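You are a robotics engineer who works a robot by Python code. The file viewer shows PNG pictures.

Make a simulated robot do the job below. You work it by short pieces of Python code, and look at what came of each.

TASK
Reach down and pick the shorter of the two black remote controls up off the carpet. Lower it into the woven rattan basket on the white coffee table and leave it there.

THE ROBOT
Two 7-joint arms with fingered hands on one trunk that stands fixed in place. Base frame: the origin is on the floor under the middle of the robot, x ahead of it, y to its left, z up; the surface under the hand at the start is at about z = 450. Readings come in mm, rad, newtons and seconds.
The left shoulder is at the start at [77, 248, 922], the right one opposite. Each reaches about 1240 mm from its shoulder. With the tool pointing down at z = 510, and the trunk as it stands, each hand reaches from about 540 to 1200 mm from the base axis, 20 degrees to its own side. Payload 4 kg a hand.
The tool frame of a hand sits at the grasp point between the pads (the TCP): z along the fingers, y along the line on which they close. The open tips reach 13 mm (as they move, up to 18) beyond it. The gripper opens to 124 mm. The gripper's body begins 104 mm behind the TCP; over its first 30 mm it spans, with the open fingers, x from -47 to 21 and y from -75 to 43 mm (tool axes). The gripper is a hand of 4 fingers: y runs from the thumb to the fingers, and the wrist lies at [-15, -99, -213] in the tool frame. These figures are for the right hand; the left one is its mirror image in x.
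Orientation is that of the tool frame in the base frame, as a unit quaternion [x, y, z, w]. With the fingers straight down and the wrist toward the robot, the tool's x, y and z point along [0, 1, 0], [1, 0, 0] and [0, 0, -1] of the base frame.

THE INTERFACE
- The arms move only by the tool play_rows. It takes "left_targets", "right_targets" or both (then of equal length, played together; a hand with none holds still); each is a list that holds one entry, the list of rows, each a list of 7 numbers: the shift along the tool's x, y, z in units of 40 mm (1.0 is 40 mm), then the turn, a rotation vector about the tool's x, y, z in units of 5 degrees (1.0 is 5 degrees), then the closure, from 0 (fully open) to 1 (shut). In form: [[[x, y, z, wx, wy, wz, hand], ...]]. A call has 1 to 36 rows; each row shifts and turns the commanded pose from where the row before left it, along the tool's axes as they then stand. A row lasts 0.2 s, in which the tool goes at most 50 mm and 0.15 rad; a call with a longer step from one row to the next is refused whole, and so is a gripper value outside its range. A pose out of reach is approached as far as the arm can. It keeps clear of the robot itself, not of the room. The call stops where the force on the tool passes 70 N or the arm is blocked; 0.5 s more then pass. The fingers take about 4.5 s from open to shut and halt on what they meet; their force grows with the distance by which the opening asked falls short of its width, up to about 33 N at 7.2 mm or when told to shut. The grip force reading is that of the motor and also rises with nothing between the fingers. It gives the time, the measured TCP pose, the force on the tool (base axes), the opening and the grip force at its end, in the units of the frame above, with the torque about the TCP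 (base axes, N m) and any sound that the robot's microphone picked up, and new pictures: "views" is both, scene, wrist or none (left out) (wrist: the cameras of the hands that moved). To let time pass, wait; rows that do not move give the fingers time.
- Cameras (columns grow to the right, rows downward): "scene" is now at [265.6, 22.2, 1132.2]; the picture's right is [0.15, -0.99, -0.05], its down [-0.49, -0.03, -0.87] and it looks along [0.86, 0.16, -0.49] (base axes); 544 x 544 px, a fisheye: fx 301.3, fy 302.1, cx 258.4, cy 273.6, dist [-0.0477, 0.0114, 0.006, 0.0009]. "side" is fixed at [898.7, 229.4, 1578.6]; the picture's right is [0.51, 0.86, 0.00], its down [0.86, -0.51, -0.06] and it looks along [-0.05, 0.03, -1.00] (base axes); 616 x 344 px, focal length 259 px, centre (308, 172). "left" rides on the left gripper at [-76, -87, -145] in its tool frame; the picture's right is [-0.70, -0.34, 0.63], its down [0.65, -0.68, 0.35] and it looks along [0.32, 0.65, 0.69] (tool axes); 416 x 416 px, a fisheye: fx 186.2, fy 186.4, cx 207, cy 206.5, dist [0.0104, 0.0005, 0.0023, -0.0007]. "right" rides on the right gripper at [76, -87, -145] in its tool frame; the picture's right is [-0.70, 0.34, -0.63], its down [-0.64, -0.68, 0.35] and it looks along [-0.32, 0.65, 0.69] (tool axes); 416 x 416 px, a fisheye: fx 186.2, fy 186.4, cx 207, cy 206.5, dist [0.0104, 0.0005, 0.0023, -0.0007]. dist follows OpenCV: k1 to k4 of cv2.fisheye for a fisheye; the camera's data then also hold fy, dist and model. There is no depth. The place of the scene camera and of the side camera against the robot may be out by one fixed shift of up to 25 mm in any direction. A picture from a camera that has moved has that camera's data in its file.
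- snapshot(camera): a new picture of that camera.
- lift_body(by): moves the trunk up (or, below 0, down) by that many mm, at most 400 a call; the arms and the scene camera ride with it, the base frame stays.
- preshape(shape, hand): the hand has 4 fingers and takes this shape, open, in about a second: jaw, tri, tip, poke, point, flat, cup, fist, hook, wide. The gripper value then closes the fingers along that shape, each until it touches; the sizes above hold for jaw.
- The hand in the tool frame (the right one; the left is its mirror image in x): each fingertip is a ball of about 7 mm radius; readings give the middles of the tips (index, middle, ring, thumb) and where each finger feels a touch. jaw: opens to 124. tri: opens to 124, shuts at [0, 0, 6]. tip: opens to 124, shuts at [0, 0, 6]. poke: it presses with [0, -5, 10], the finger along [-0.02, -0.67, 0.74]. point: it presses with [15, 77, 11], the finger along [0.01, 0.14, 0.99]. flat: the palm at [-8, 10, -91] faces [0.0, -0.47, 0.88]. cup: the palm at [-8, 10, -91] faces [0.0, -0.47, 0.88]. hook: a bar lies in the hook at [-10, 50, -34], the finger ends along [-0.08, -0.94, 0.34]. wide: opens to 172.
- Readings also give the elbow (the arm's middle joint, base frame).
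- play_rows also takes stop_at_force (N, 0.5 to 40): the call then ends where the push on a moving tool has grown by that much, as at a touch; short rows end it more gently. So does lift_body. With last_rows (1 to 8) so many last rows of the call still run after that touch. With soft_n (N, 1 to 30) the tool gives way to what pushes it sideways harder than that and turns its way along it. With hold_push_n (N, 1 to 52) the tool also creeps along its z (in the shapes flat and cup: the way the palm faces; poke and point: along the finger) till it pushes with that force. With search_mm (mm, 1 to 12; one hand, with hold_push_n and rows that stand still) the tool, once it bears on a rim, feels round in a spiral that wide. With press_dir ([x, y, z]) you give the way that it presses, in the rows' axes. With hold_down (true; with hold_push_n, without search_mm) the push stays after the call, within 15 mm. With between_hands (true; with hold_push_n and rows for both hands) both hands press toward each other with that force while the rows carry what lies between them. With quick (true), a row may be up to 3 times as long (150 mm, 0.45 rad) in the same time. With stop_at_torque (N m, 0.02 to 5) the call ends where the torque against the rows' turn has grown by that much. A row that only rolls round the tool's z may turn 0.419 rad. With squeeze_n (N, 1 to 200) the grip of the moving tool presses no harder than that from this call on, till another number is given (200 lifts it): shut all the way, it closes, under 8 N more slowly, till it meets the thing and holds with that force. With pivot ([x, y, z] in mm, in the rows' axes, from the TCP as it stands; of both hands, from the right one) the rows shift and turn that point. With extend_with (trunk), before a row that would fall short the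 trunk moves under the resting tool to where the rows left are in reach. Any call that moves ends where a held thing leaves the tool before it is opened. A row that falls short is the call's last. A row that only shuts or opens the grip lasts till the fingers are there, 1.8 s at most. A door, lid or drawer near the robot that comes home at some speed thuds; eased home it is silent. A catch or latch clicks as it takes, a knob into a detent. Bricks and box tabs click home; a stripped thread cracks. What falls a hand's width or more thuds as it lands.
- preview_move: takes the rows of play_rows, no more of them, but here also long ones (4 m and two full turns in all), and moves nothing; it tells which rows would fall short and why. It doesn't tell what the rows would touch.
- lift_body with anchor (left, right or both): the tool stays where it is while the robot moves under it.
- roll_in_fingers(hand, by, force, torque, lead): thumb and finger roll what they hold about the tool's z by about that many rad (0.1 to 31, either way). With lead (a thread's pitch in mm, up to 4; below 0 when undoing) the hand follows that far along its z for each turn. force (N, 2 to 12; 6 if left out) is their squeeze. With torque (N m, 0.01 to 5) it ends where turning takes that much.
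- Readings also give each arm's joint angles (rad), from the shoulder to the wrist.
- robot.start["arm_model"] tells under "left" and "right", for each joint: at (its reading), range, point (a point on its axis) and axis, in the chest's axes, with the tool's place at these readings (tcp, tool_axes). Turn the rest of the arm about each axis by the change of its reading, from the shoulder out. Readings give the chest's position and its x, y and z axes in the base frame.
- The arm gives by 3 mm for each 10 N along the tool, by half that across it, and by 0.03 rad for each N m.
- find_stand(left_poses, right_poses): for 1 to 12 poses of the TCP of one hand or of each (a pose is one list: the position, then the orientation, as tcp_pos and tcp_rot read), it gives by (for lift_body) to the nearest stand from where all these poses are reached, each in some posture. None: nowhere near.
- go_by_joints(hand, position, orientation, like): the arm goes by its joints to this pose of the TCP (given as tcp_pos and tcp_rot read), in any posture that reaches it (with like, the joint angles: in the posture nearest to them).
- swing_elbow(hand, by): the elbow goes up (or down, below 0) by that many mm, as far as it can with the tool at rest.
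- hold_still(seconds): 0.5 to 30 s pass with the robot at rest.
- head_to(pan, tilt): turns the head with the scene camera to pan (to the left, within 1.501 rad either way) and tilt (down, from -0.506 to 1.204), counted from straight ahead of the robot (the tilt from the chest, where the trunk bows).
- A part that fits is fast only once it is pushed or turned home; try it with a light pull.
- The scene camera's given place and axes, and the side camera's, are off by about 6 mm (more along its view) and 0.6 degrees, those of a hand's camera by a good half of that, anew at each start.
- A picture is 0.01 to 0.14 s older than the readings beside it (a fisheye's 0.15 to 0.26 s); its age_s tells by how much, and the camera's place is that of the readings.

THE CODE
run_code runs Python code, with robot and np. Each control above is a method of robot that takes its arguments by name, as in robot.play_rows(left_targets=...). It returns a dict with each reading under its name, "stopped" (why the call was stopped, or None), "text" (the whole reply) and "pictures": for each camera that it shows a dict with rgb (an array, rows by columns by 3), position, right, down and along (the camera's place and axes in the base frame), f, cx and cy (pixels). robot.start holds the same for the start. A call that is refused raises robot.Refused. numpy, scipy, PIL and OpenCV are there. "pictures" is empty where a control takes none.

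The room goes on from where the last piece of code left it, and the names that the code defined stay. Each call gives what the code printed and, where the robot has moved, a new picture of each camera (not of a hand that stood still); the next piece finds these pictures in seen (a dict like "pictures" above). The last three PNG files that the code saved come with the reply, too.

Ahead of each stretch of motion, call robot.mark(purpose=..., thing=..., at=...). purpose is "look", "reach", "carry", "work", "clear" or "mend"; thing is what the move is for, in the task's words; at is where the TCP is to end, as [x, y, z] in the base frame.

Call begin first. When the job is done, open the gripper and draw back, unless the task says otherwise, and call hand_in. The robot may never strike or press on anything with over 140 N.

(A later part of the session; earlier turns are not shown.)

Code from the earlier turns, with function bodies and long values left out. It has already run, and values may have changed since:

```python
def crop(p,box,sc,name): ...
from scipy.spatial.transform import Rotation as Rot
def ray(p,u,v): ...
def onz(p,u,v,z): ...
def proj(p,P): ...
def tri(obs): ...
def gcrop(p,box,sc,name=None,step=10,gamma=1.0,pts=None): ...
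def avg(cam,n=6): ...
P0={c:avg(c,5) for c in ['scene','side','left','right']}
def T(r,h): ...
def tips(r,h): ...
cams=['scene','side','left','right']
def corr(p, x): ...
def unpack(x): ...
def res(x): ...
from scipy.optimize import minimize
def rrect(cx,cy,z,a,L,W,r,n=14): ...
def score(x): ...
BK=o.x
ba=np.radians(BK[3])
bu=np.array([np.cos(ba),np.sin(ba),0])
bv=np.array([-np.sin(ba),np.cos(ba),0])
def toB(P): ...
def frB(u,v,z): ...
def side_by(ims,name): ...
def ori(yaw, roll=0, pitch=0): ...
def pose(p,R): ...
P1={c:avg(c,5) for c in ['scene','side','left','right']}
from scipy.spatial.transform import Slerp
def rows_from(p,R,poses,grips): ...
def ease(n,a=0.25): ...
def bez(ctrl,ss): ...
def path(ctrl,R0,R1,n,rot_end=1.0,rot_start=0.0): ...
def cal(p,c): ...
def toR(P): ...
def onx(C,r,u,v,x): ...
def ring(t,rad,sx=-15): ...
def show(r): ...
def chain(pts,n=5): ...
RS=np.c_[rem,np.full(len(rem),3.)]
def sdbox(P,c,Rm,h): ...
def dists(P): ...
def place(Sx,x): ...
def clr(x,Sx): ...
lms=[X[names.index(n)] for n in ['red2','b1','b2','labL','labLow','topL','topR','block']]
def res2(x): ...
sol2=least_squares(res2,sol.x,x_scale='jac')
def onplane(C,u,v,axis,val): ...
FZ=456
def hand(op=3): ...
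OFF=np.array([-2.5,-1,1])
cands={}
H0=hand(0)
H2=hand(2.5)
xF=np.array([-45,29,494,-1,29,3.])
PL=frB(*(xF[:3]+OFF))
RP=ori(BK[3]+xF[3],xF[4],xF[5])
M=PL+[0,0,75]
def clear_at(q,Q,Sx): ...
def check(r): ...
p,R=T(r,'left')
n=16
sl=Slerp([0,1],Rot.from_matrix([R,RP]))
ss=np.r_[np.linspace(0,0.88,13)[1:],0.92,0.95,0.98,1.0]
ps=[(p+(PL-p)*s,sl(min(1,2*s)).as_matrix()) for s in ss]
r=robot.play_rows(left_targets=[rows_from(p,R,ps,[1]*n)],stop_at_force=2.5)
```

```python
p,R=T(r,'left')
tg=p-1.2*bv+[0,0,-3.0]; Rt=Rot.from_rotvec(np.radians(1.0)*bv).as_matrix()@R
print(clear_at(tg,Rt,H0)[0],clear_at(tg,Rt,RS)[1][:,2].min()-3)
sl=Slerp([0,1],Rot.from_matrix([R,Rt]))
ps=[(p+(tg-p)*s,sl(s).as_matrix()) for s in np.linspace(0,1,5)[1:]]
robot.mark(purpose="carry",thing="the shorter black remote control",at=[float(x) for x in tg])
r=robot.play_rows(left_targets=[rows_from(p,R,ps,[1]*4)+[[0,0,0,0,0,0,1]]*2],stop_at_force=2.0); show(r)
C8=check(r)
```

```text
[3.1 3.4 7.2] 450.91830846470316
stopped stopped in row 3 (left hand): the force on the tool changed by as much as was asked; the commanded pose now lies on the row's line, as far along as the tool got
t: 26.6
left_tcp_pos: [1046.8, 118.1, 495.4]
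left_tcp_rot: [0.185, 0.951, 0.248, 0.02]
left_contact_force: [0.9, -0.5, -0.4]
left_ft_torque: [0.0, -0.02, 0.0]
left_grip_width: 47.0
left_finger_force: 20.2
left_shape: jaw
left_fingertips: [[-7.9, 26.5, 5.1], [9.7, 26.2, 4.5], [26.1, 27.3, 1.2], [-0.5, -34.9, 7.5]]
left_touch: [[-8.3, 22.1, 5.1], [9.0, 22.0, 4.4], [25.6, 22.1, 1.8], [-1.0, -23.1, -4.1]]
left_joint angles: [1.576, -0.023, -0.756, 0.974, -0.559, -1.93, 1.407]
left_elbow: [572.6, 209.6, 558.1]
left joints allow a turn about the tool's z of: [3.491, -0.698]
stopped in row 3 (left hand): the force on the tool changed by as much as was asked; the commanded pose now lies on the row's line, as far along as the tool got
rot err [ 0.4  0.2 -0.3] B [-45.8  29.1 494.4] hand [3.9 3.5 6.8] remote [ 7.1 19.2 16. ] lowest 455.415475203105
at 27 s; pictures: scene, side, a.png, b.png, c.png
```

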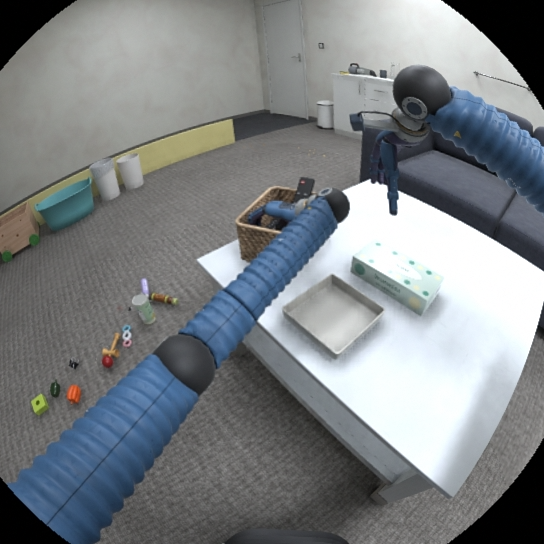

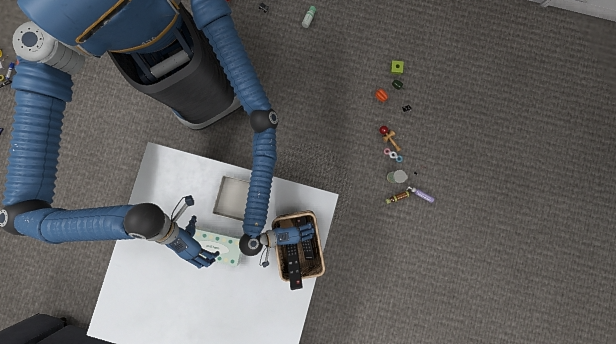

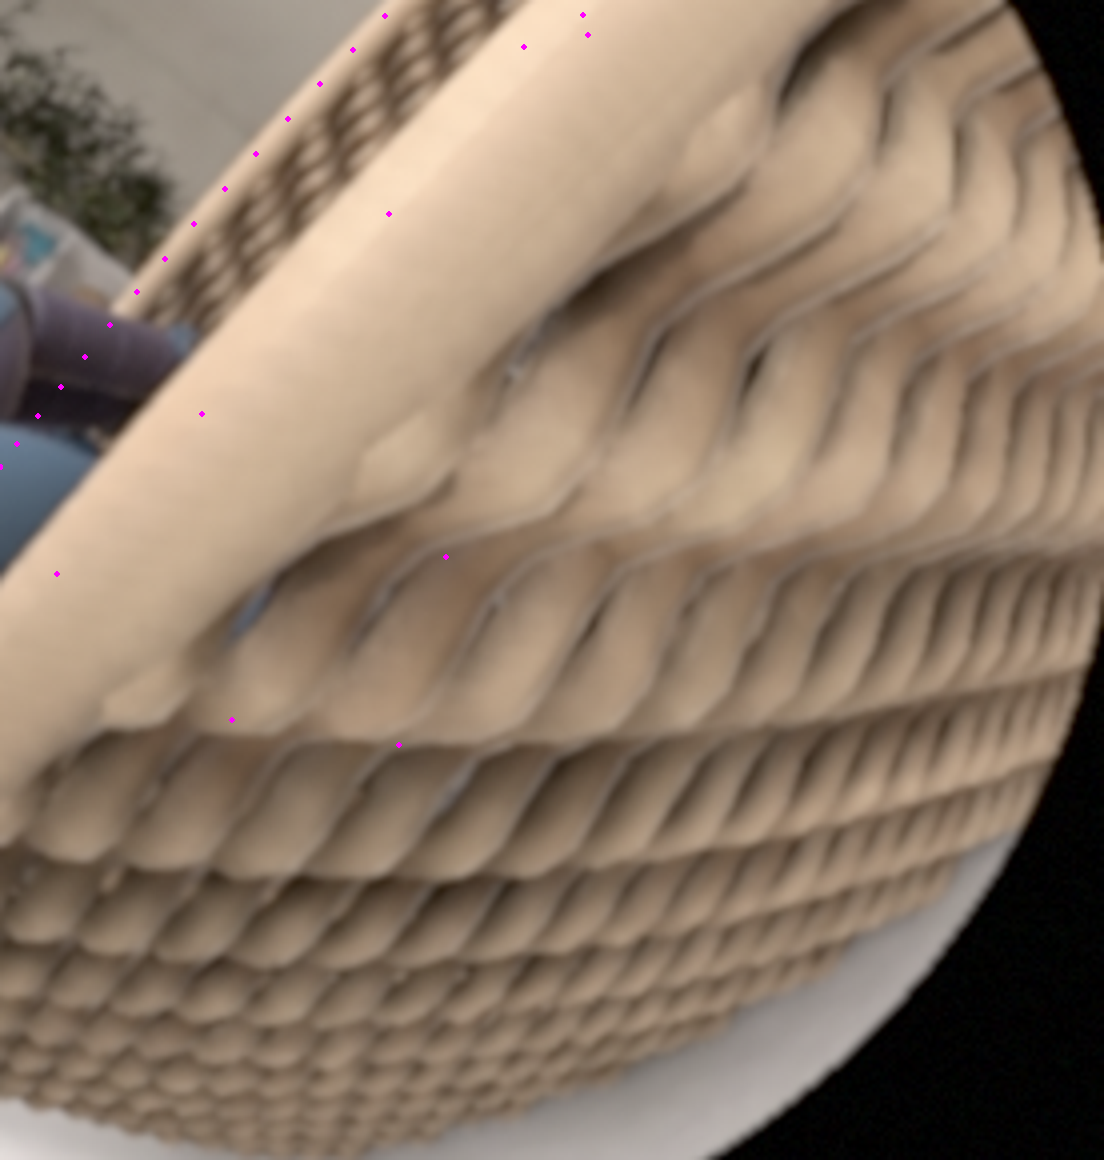

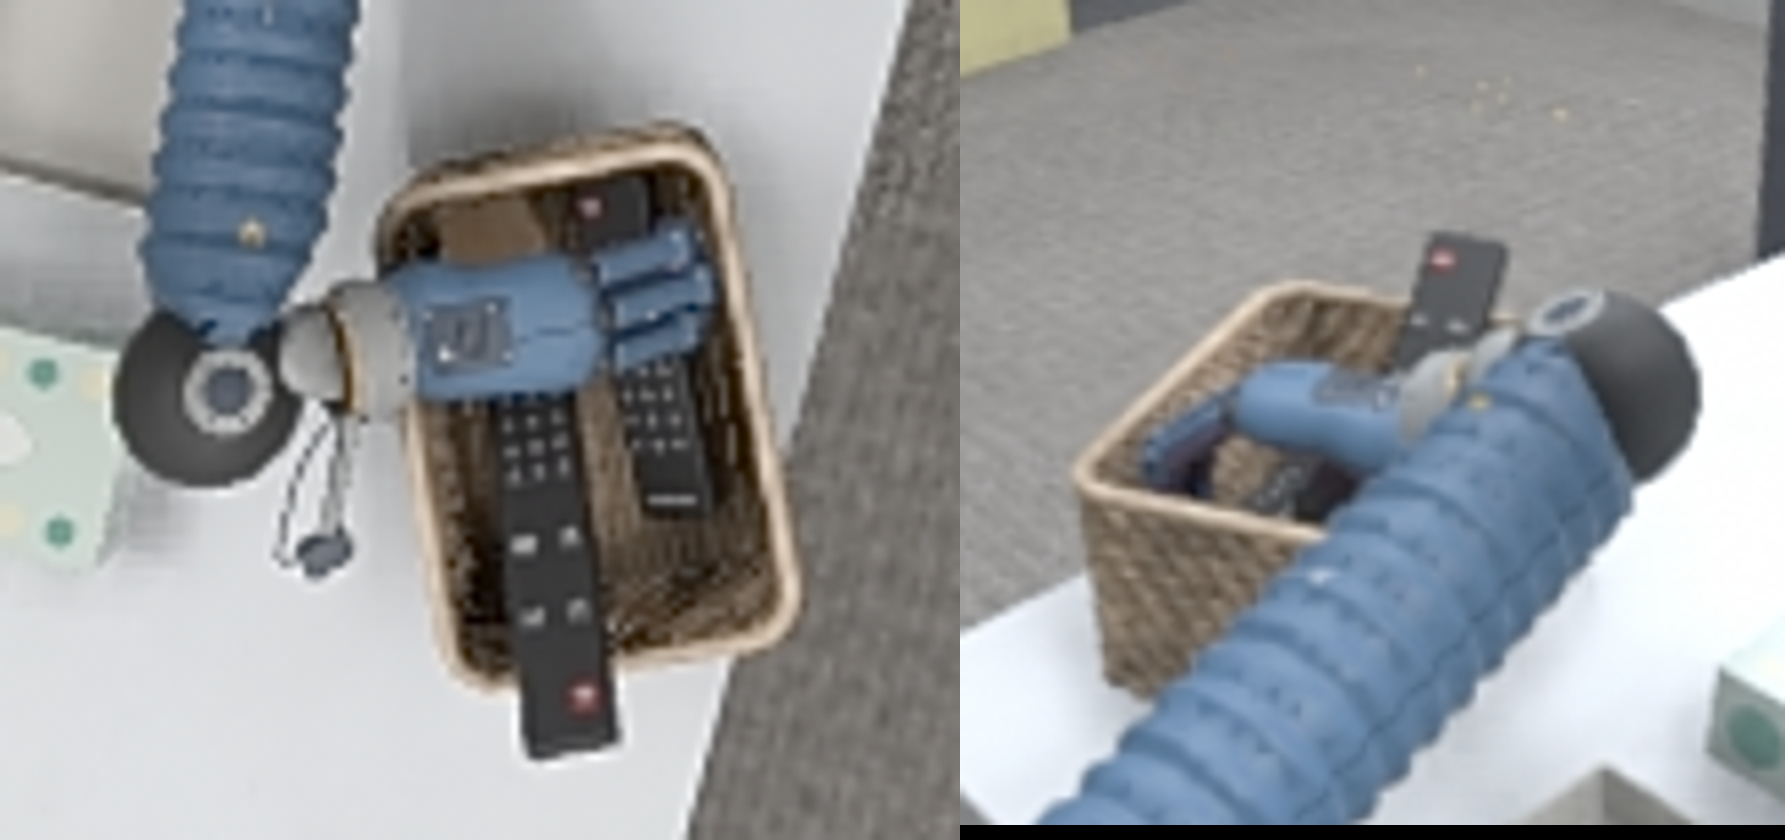

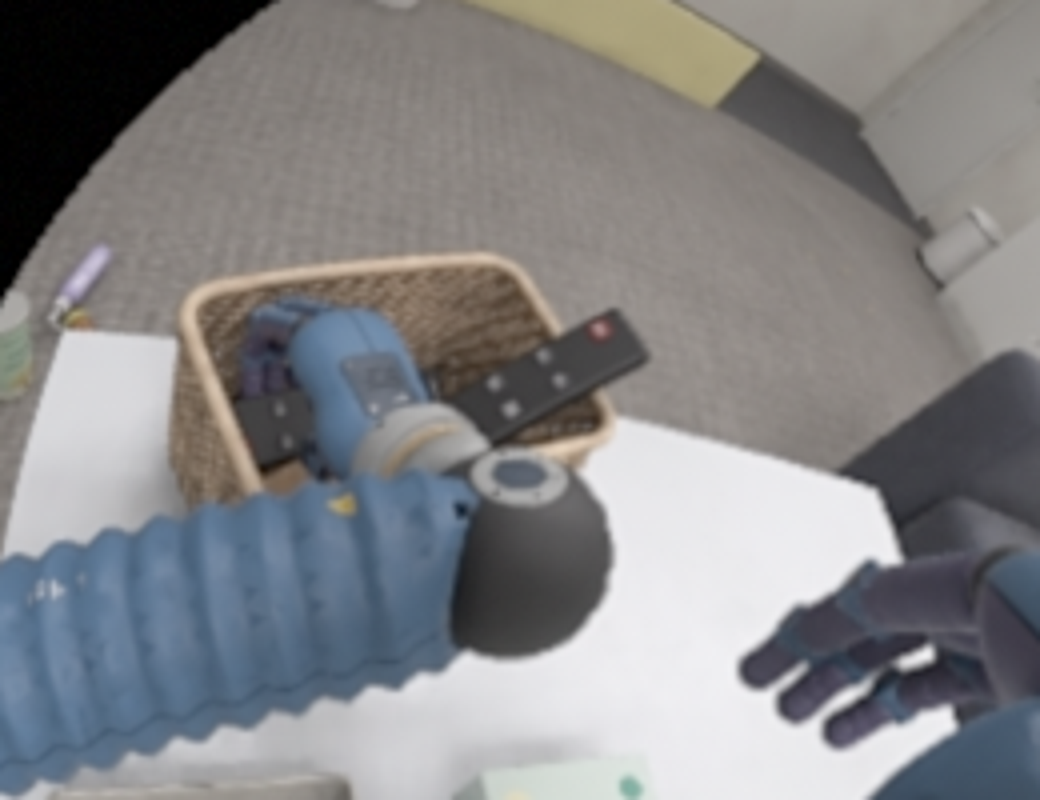

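```python
p,R=T(r,'left')
robot.mark(purpose="clear",thing="the shorter black remote control",at=[float(x) for x in p])
r=robot.play_rows(left_targets=[[[0,0,0,0,0,0,0.572]]*3]); show(r)
C9=check(r)
```

```text
stopped None
t: 28.1
left_tcp_pos: [1047.3, 118.0, 495.5]
left_tcp_rot: [0.185, 0.95, 0.249, 0.02]
left_contact_force: [0.7, -0.1, 0.6]
left_mean force: [0.05, 0.2, 0.03]
left_ft_torque: [-0.04, 0.01, 0.01]
left_grip_width: 56.5
left_finger_force: 0.0
left_shape: jaw
left_fingertips: [[-8.6, 32.5, 4.6], [10.2, 33.4, 4.4], [26.2, 33.3, 0.3], [0.0, -37.7, 7.5]]
left_touch: [-, [9.1, 59.3, -3.6], -, -]
left_joint angles: [1.578, -0.024, -0.757, 0.97, -0.56, -1.929, 1.407]
left_elbow: [574.6, 208.5, 558.1]
left joints allow a turn about the tool's z of: [3.491, -0.698]
rot err [ 0.2  0.3 -0.2] B [-45.3  29.2 494.5] hand [3.9 3.6 7.3] remote [ 7.6 19.3 16. ] lowest 455.446860229766
at 28 s; pictures: scene, left, side, a.png, b.png, c.png
```

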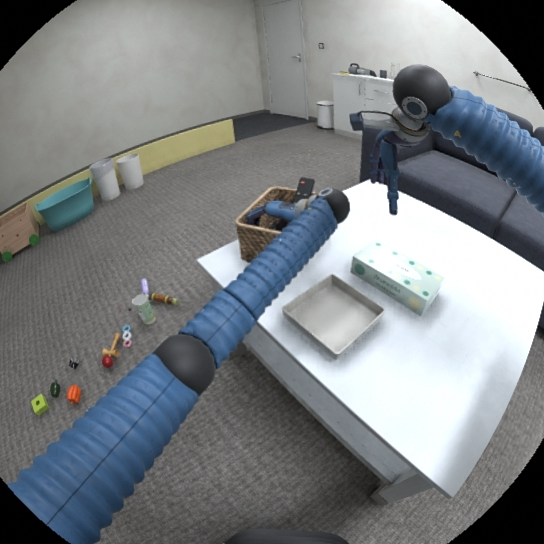

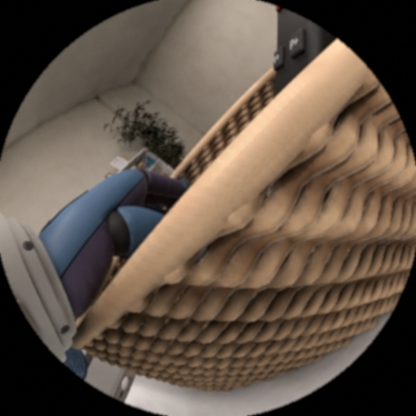

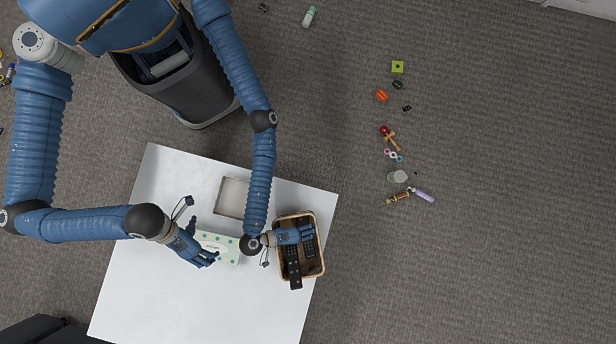

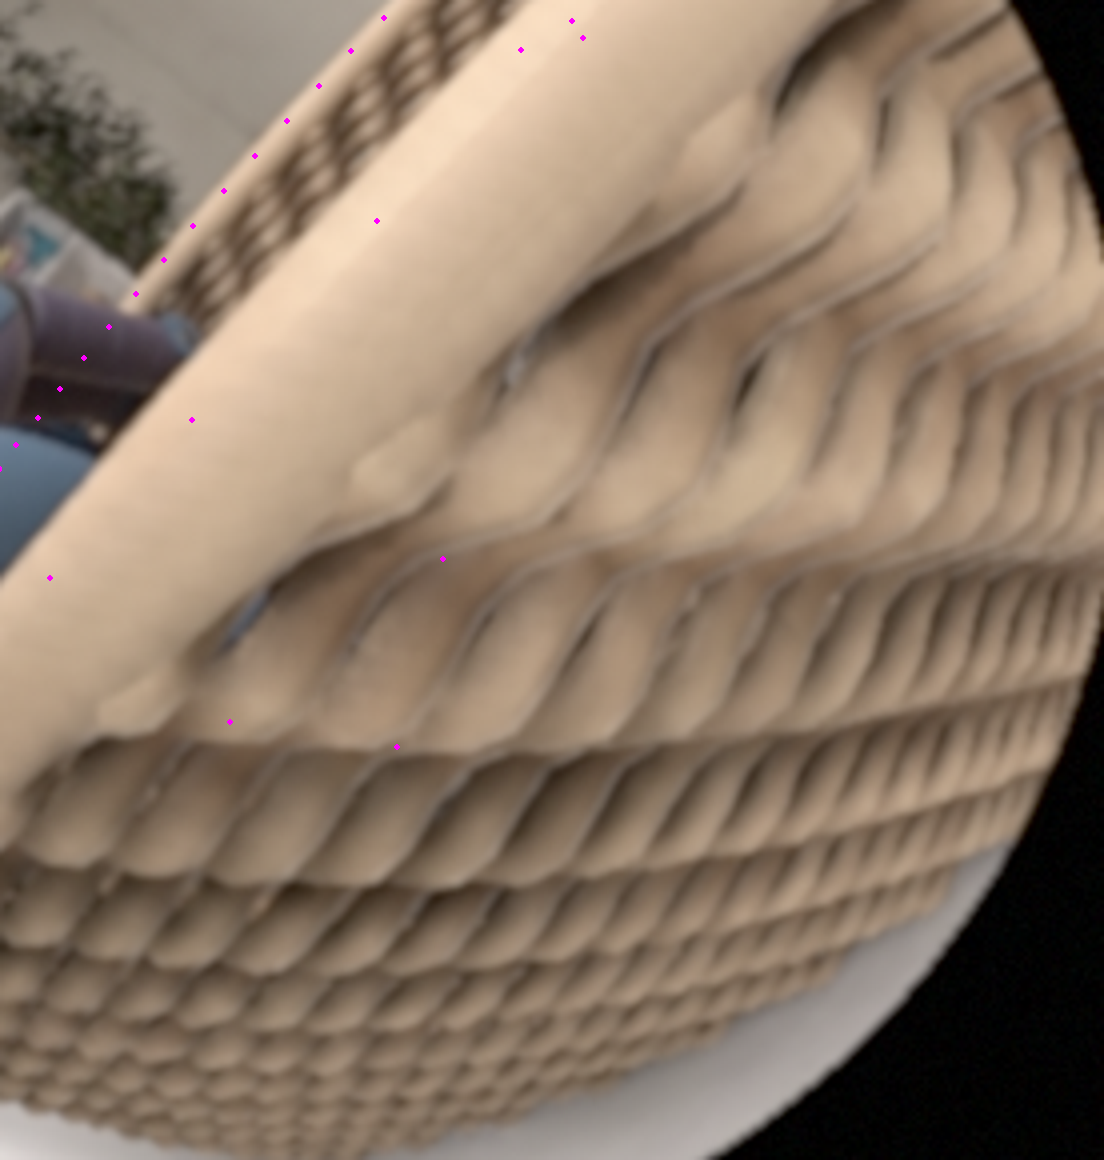

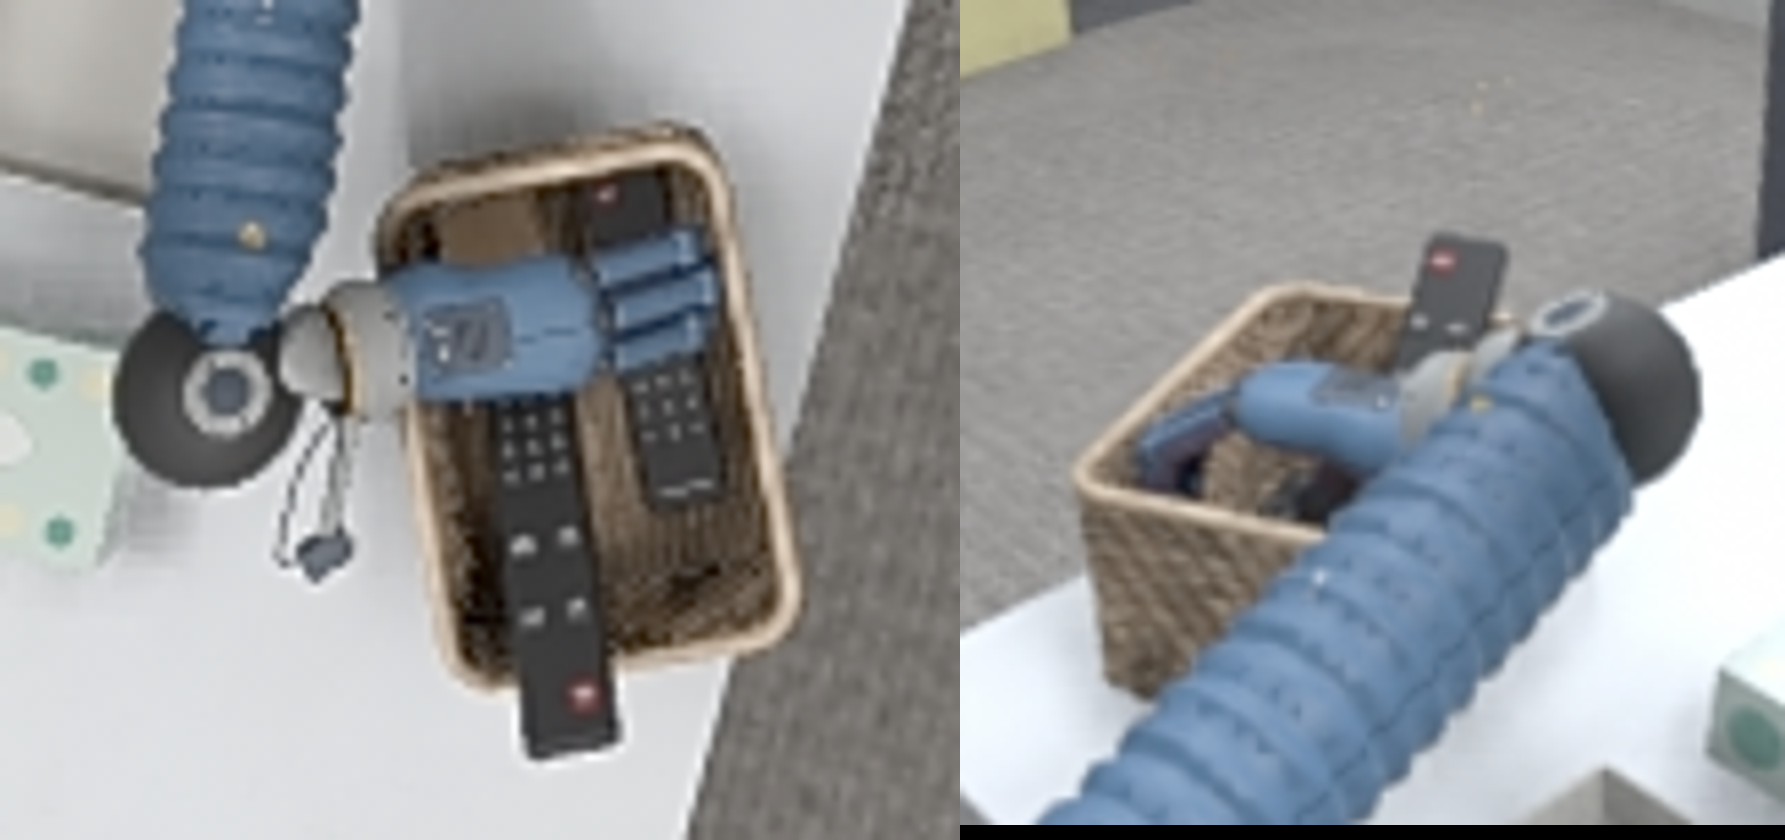

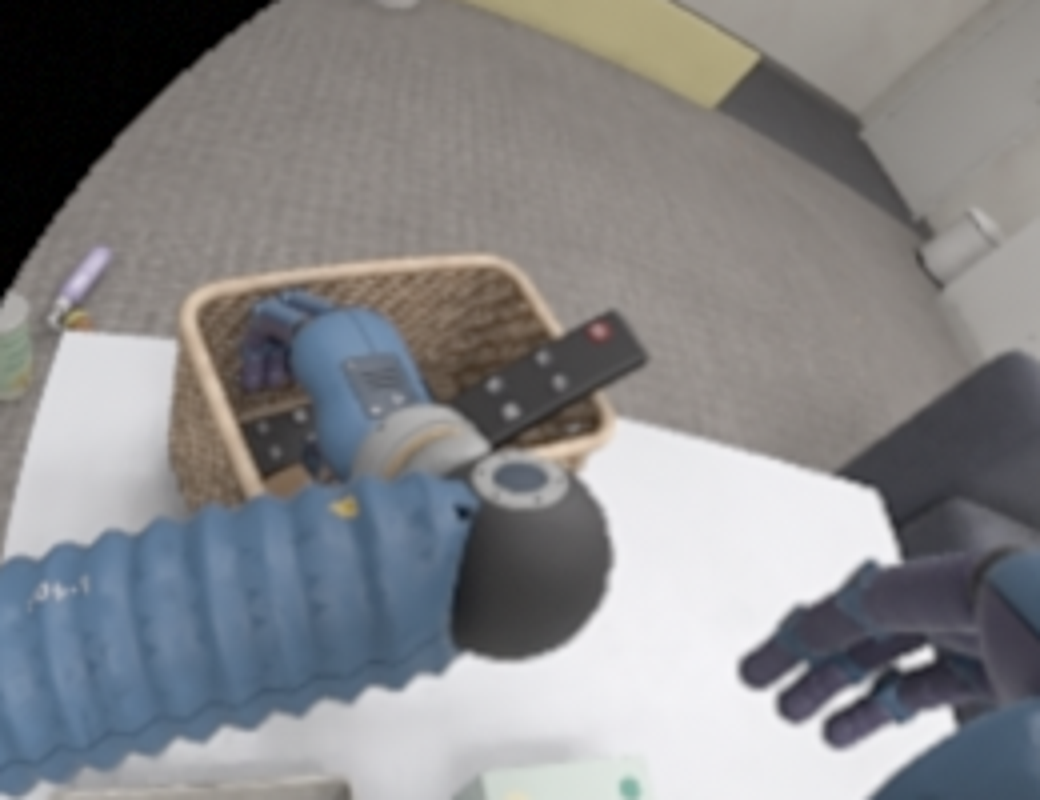

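```python
p,R=T(r,'left')
U=p+[0,0,125]; E=np.array([930,260,740.]); RE=ori(BK[3]-8,12,0)
zs=[1,4,10,19,32,49,70,96,125]
ps=[(p+[0,0,z],R) for z in zs]
m=12; t=np.arange(1,m+1)/m; ss=np.sin(t*np.pi/2)
Ps,L=bez([U,U+[0,0,90],E],ss); sl=Slerp([0,1],Rot.from_matrix([R,RE]))
ps+=[(q,sl(min(1,s)).as_matrix()) for q,s in zip(Ps,ss)]
g=[0.625]*len(zs)+list(np.linspace(0.56,0,m))
rows=rows_from(p,R,ps,g)+[[0,0,0,0,0,0,0.0]]
for (q,Q),gg in zip(ps,g): print(toB(q),round(gg,2),clear_at(q,Q,hand((124*(1-gg)-45)/2))[0])
pv=robot.preview_move(left_targets=[rows]); print(pv['text'])
if pv['text'].startswith('every row'):
    robot.mark(purpose="clear",thing="the shorter black remote control",at=[float(x) for x in E])
    r=robot.play_rows(left_targets=[rows]); show(r)
    PE={c:avg(c,5) for c in cams}
    side_by([gcrop(P0['side'],(255,195,345,300),8,None,gamma=0.7),gcrop(PE['side'],(255,195,345,300),8,None,gamma=0.7)],'a.png')
    side_by([gcrop(P1['right'],(50,85,190,200),6,None,gamma=0.7,step=20),gcrop(PE['right'],(50,85,190,200),6,None,gamma=0.7,step=20)],'b.png')
    side_by([gcrop(P0['side'],(345,50,445,215),5,None,gamma=0.7,step=20),gcrop(PE['side'],(345,50,445,215),5,None,gamma=0.7,step=20)],'c.png')
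```

```text
[-47.8  28.2 496.5] 0.62 [3.3 2.9 7.1]
[-47.8  28.2 499.5] 0.62 [3.3 3.  7.4]
[-47.8  28.2 505.5] 0.62 [3.3 4.8 9. ]
[-47.8  28.2 514.5] 0.62 [3.3 9.8 9.2]
[-47.8  28.2 527.5] 0.62 [ 3.2 18.9  9.4]
[-47.8  28.2 544.5] 0.62 [ 2.8 31.9 14.4]
[-47.8  28.2 565.5] 0.62 [12.5 48.5 31.3]
[-47.8  28.2 591.5] 0.62 [26.1 69.3 55.8]
[-47.8  28.2 620.5] 0.62 [50.  92.6 84. ]
[-52.9  31.2 650.8] 0.56 [ 72.4 119.7 112.6]
[-67.4  39.5 676.2] 0.51 [ 81.4 149.3 137.8]
[-87.1  50.8 694.9] 0.46 [ 90.  177.1 157.9]
[-108.3   63.   708.4] 0.41 [ 99.5 202.  173.6]
[-129.1   74.9  718.1] 0.36 [110.  224.  186.8]
[-148.4   86.   725.3] 0.31 [121.1 243.  199.1]
[-165.6   95.9  730.5] 0.25 [131.9 259.1 210.5]
[-180.3  104.3  734.3] 0.2 [141.8 272.4 220.4]
[-192.   111.   736.9] 0.15 [150.1 282.6 228.4]
[-200.6  115.9  738.7] 0.1 [156.4 289.7 234. ]
[-205.7  118.9  739.7] 0.05 [160.2 293.7 237.1]
[-207.5  119.9  740. ] 0.0 [161.3 294.4 237.4]
every row is in reach
left fingertips at the last pose, as now bent (base frame): [[955.0, 285.0, 743.0], [940.0, 294.0, 743.0], [925.0, 301.0, 748.0], [915.0, 229.0, 726.0]]
stopped None
t: 32.9
left_tcp_pos: [933.2, 259.5, 741.8]
left_tcp_rot: [0.247, 0.963, 0.104, 0.022]
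left_contact_force: [-0.1, 0.3, 0.4]
left_ft_torque: [0.02, -0.01, 0.0]
left_grip_width: 115.5
left_finger_force: 0.1
left_shape: jaw
left_fingertips: [[-8.0, 69.3, 4.8], [8.2, 68.0, 4.6], [25.7, 69.6, 1.4], [0.2, -68.7, 1.9]]
left_joint angles: [1.539, -0.093, -0.103, 1.587, -0.862, -2.021, 0.588]
left_elbow: [568.7, 196.8, 549.0]
left joints allow a turn about the tool's z of: [4.538, -0.698]
at 35 s; pictures: scene, left, side, a.png, b.png, c.png
```

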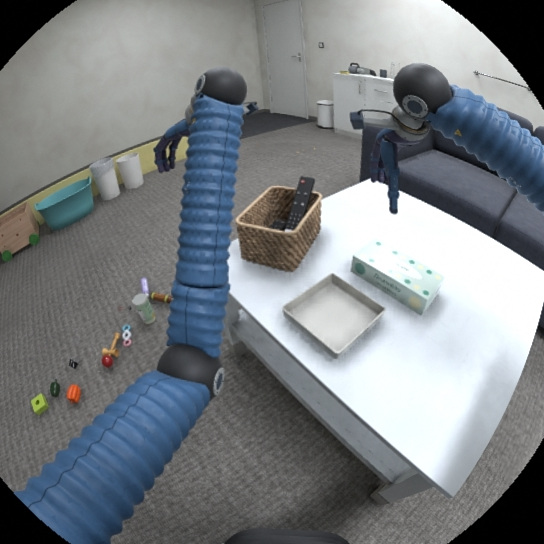

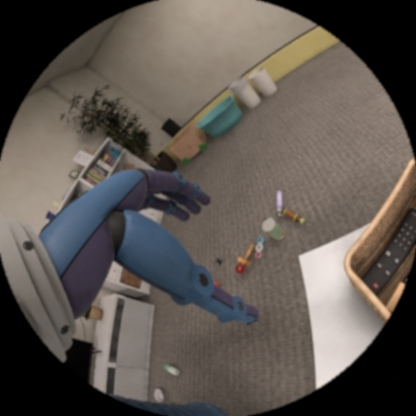

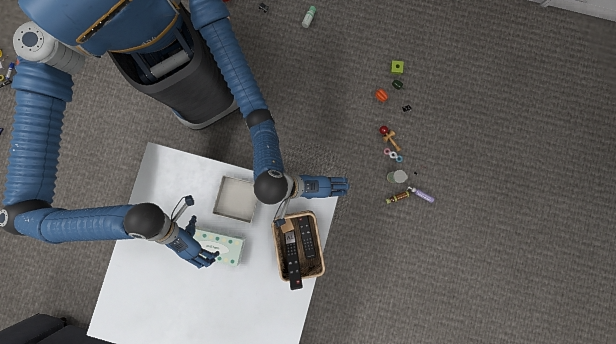

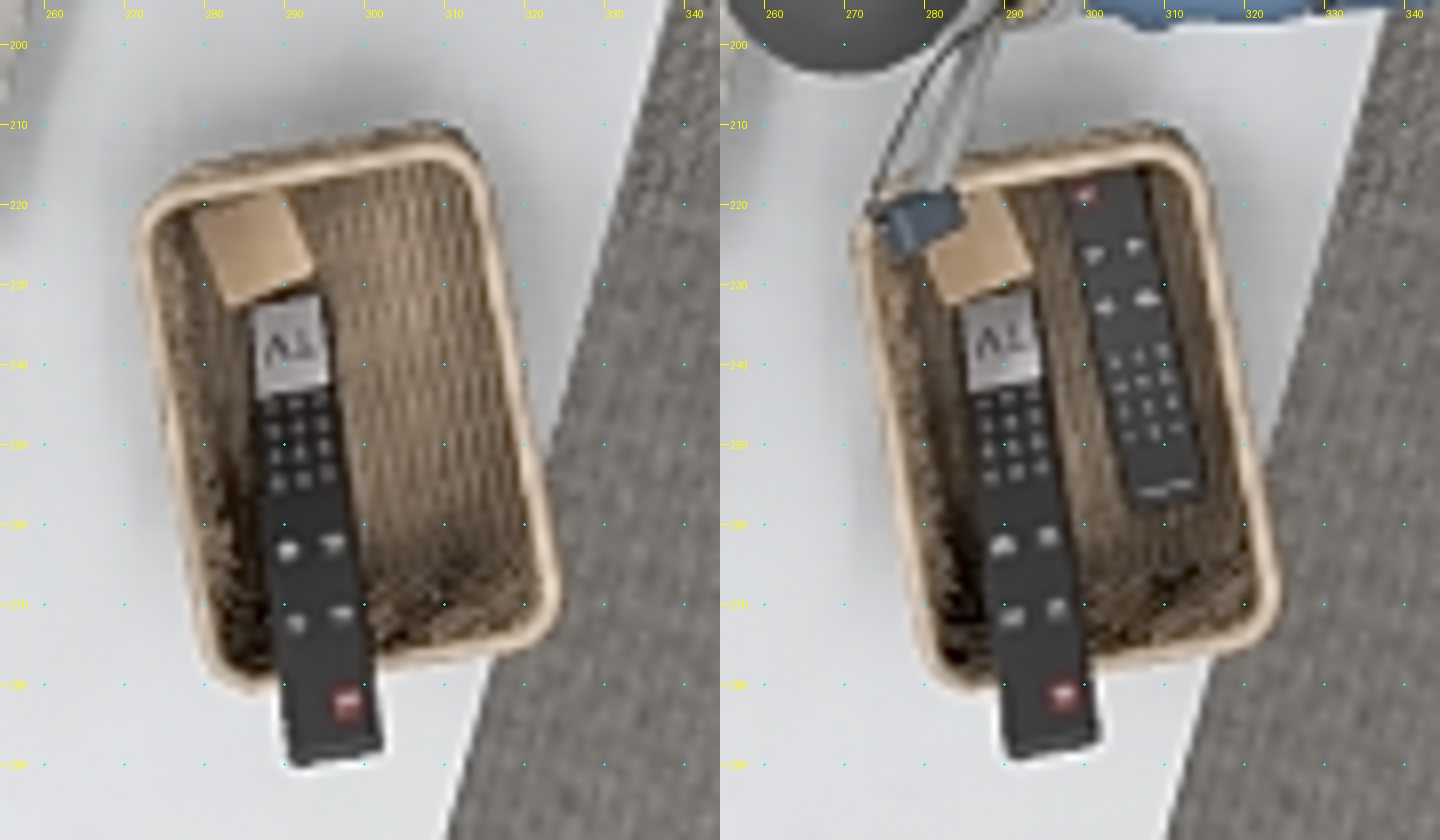

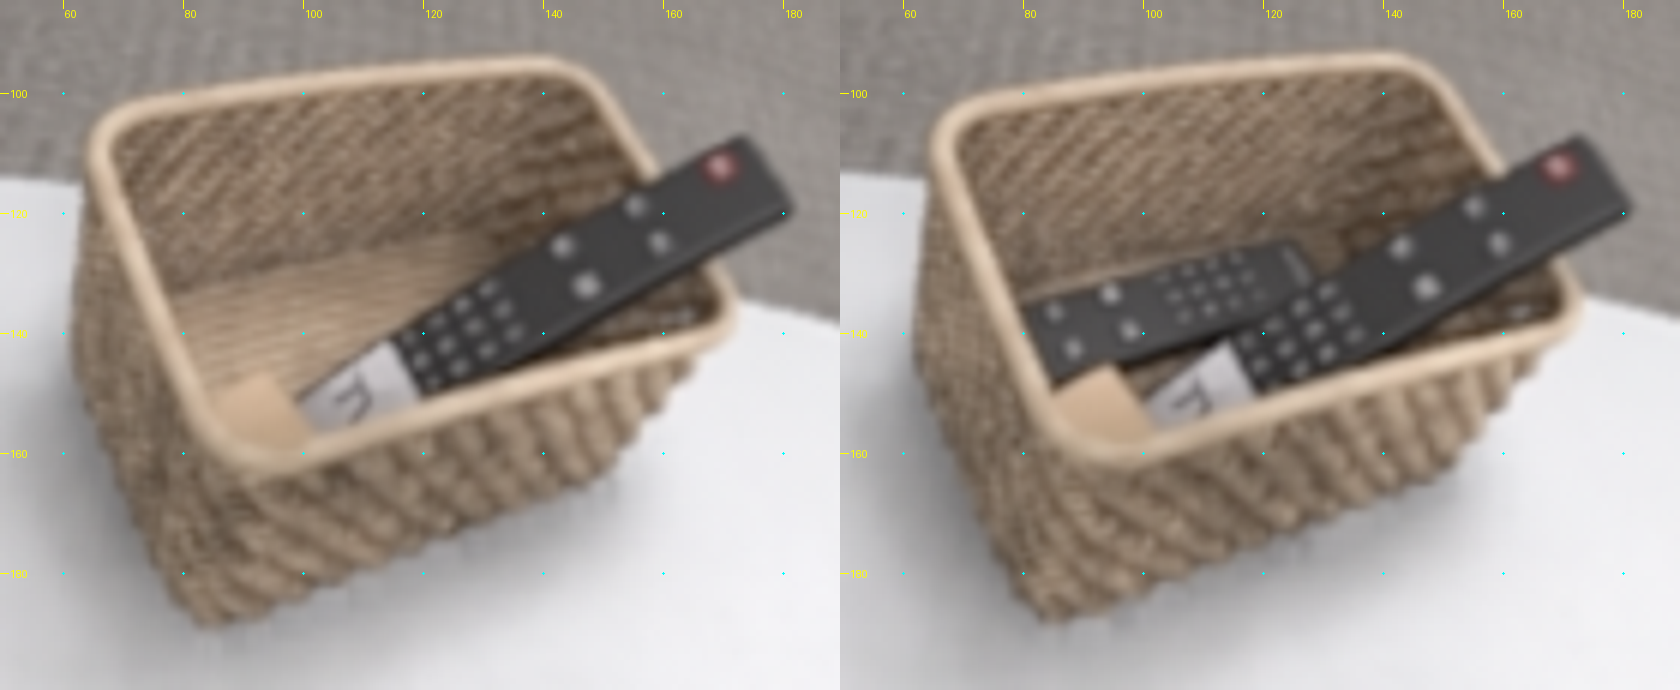

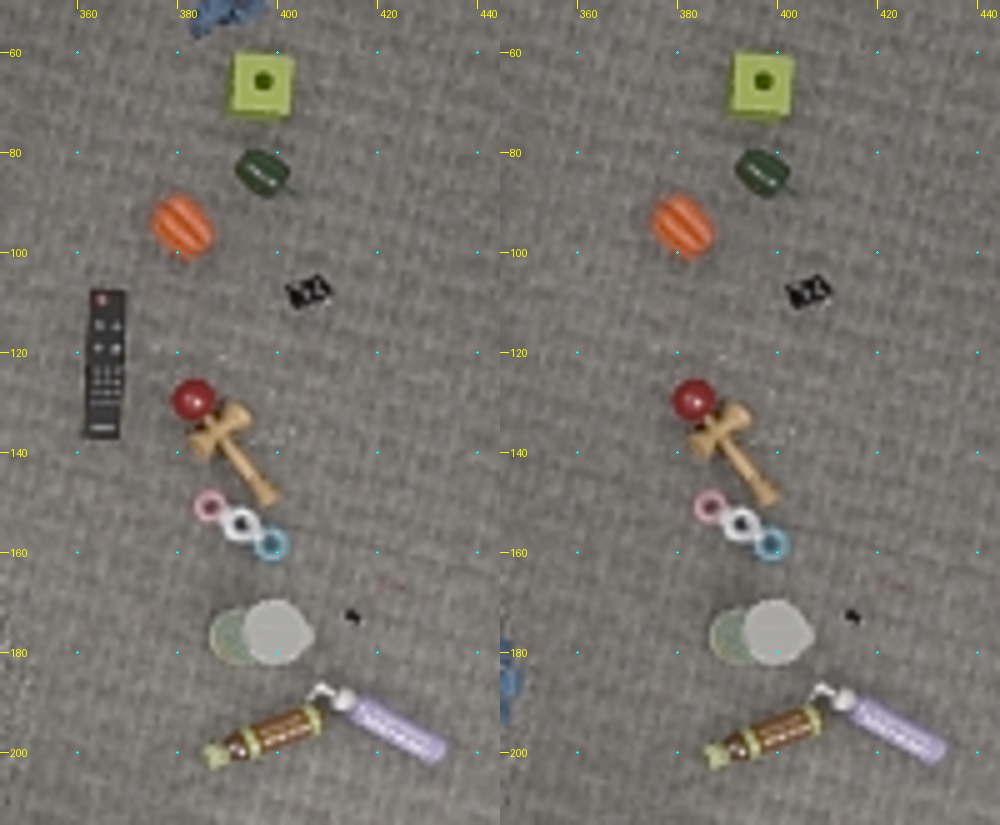

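Request:
hand_in()

```text
Handed in.
```

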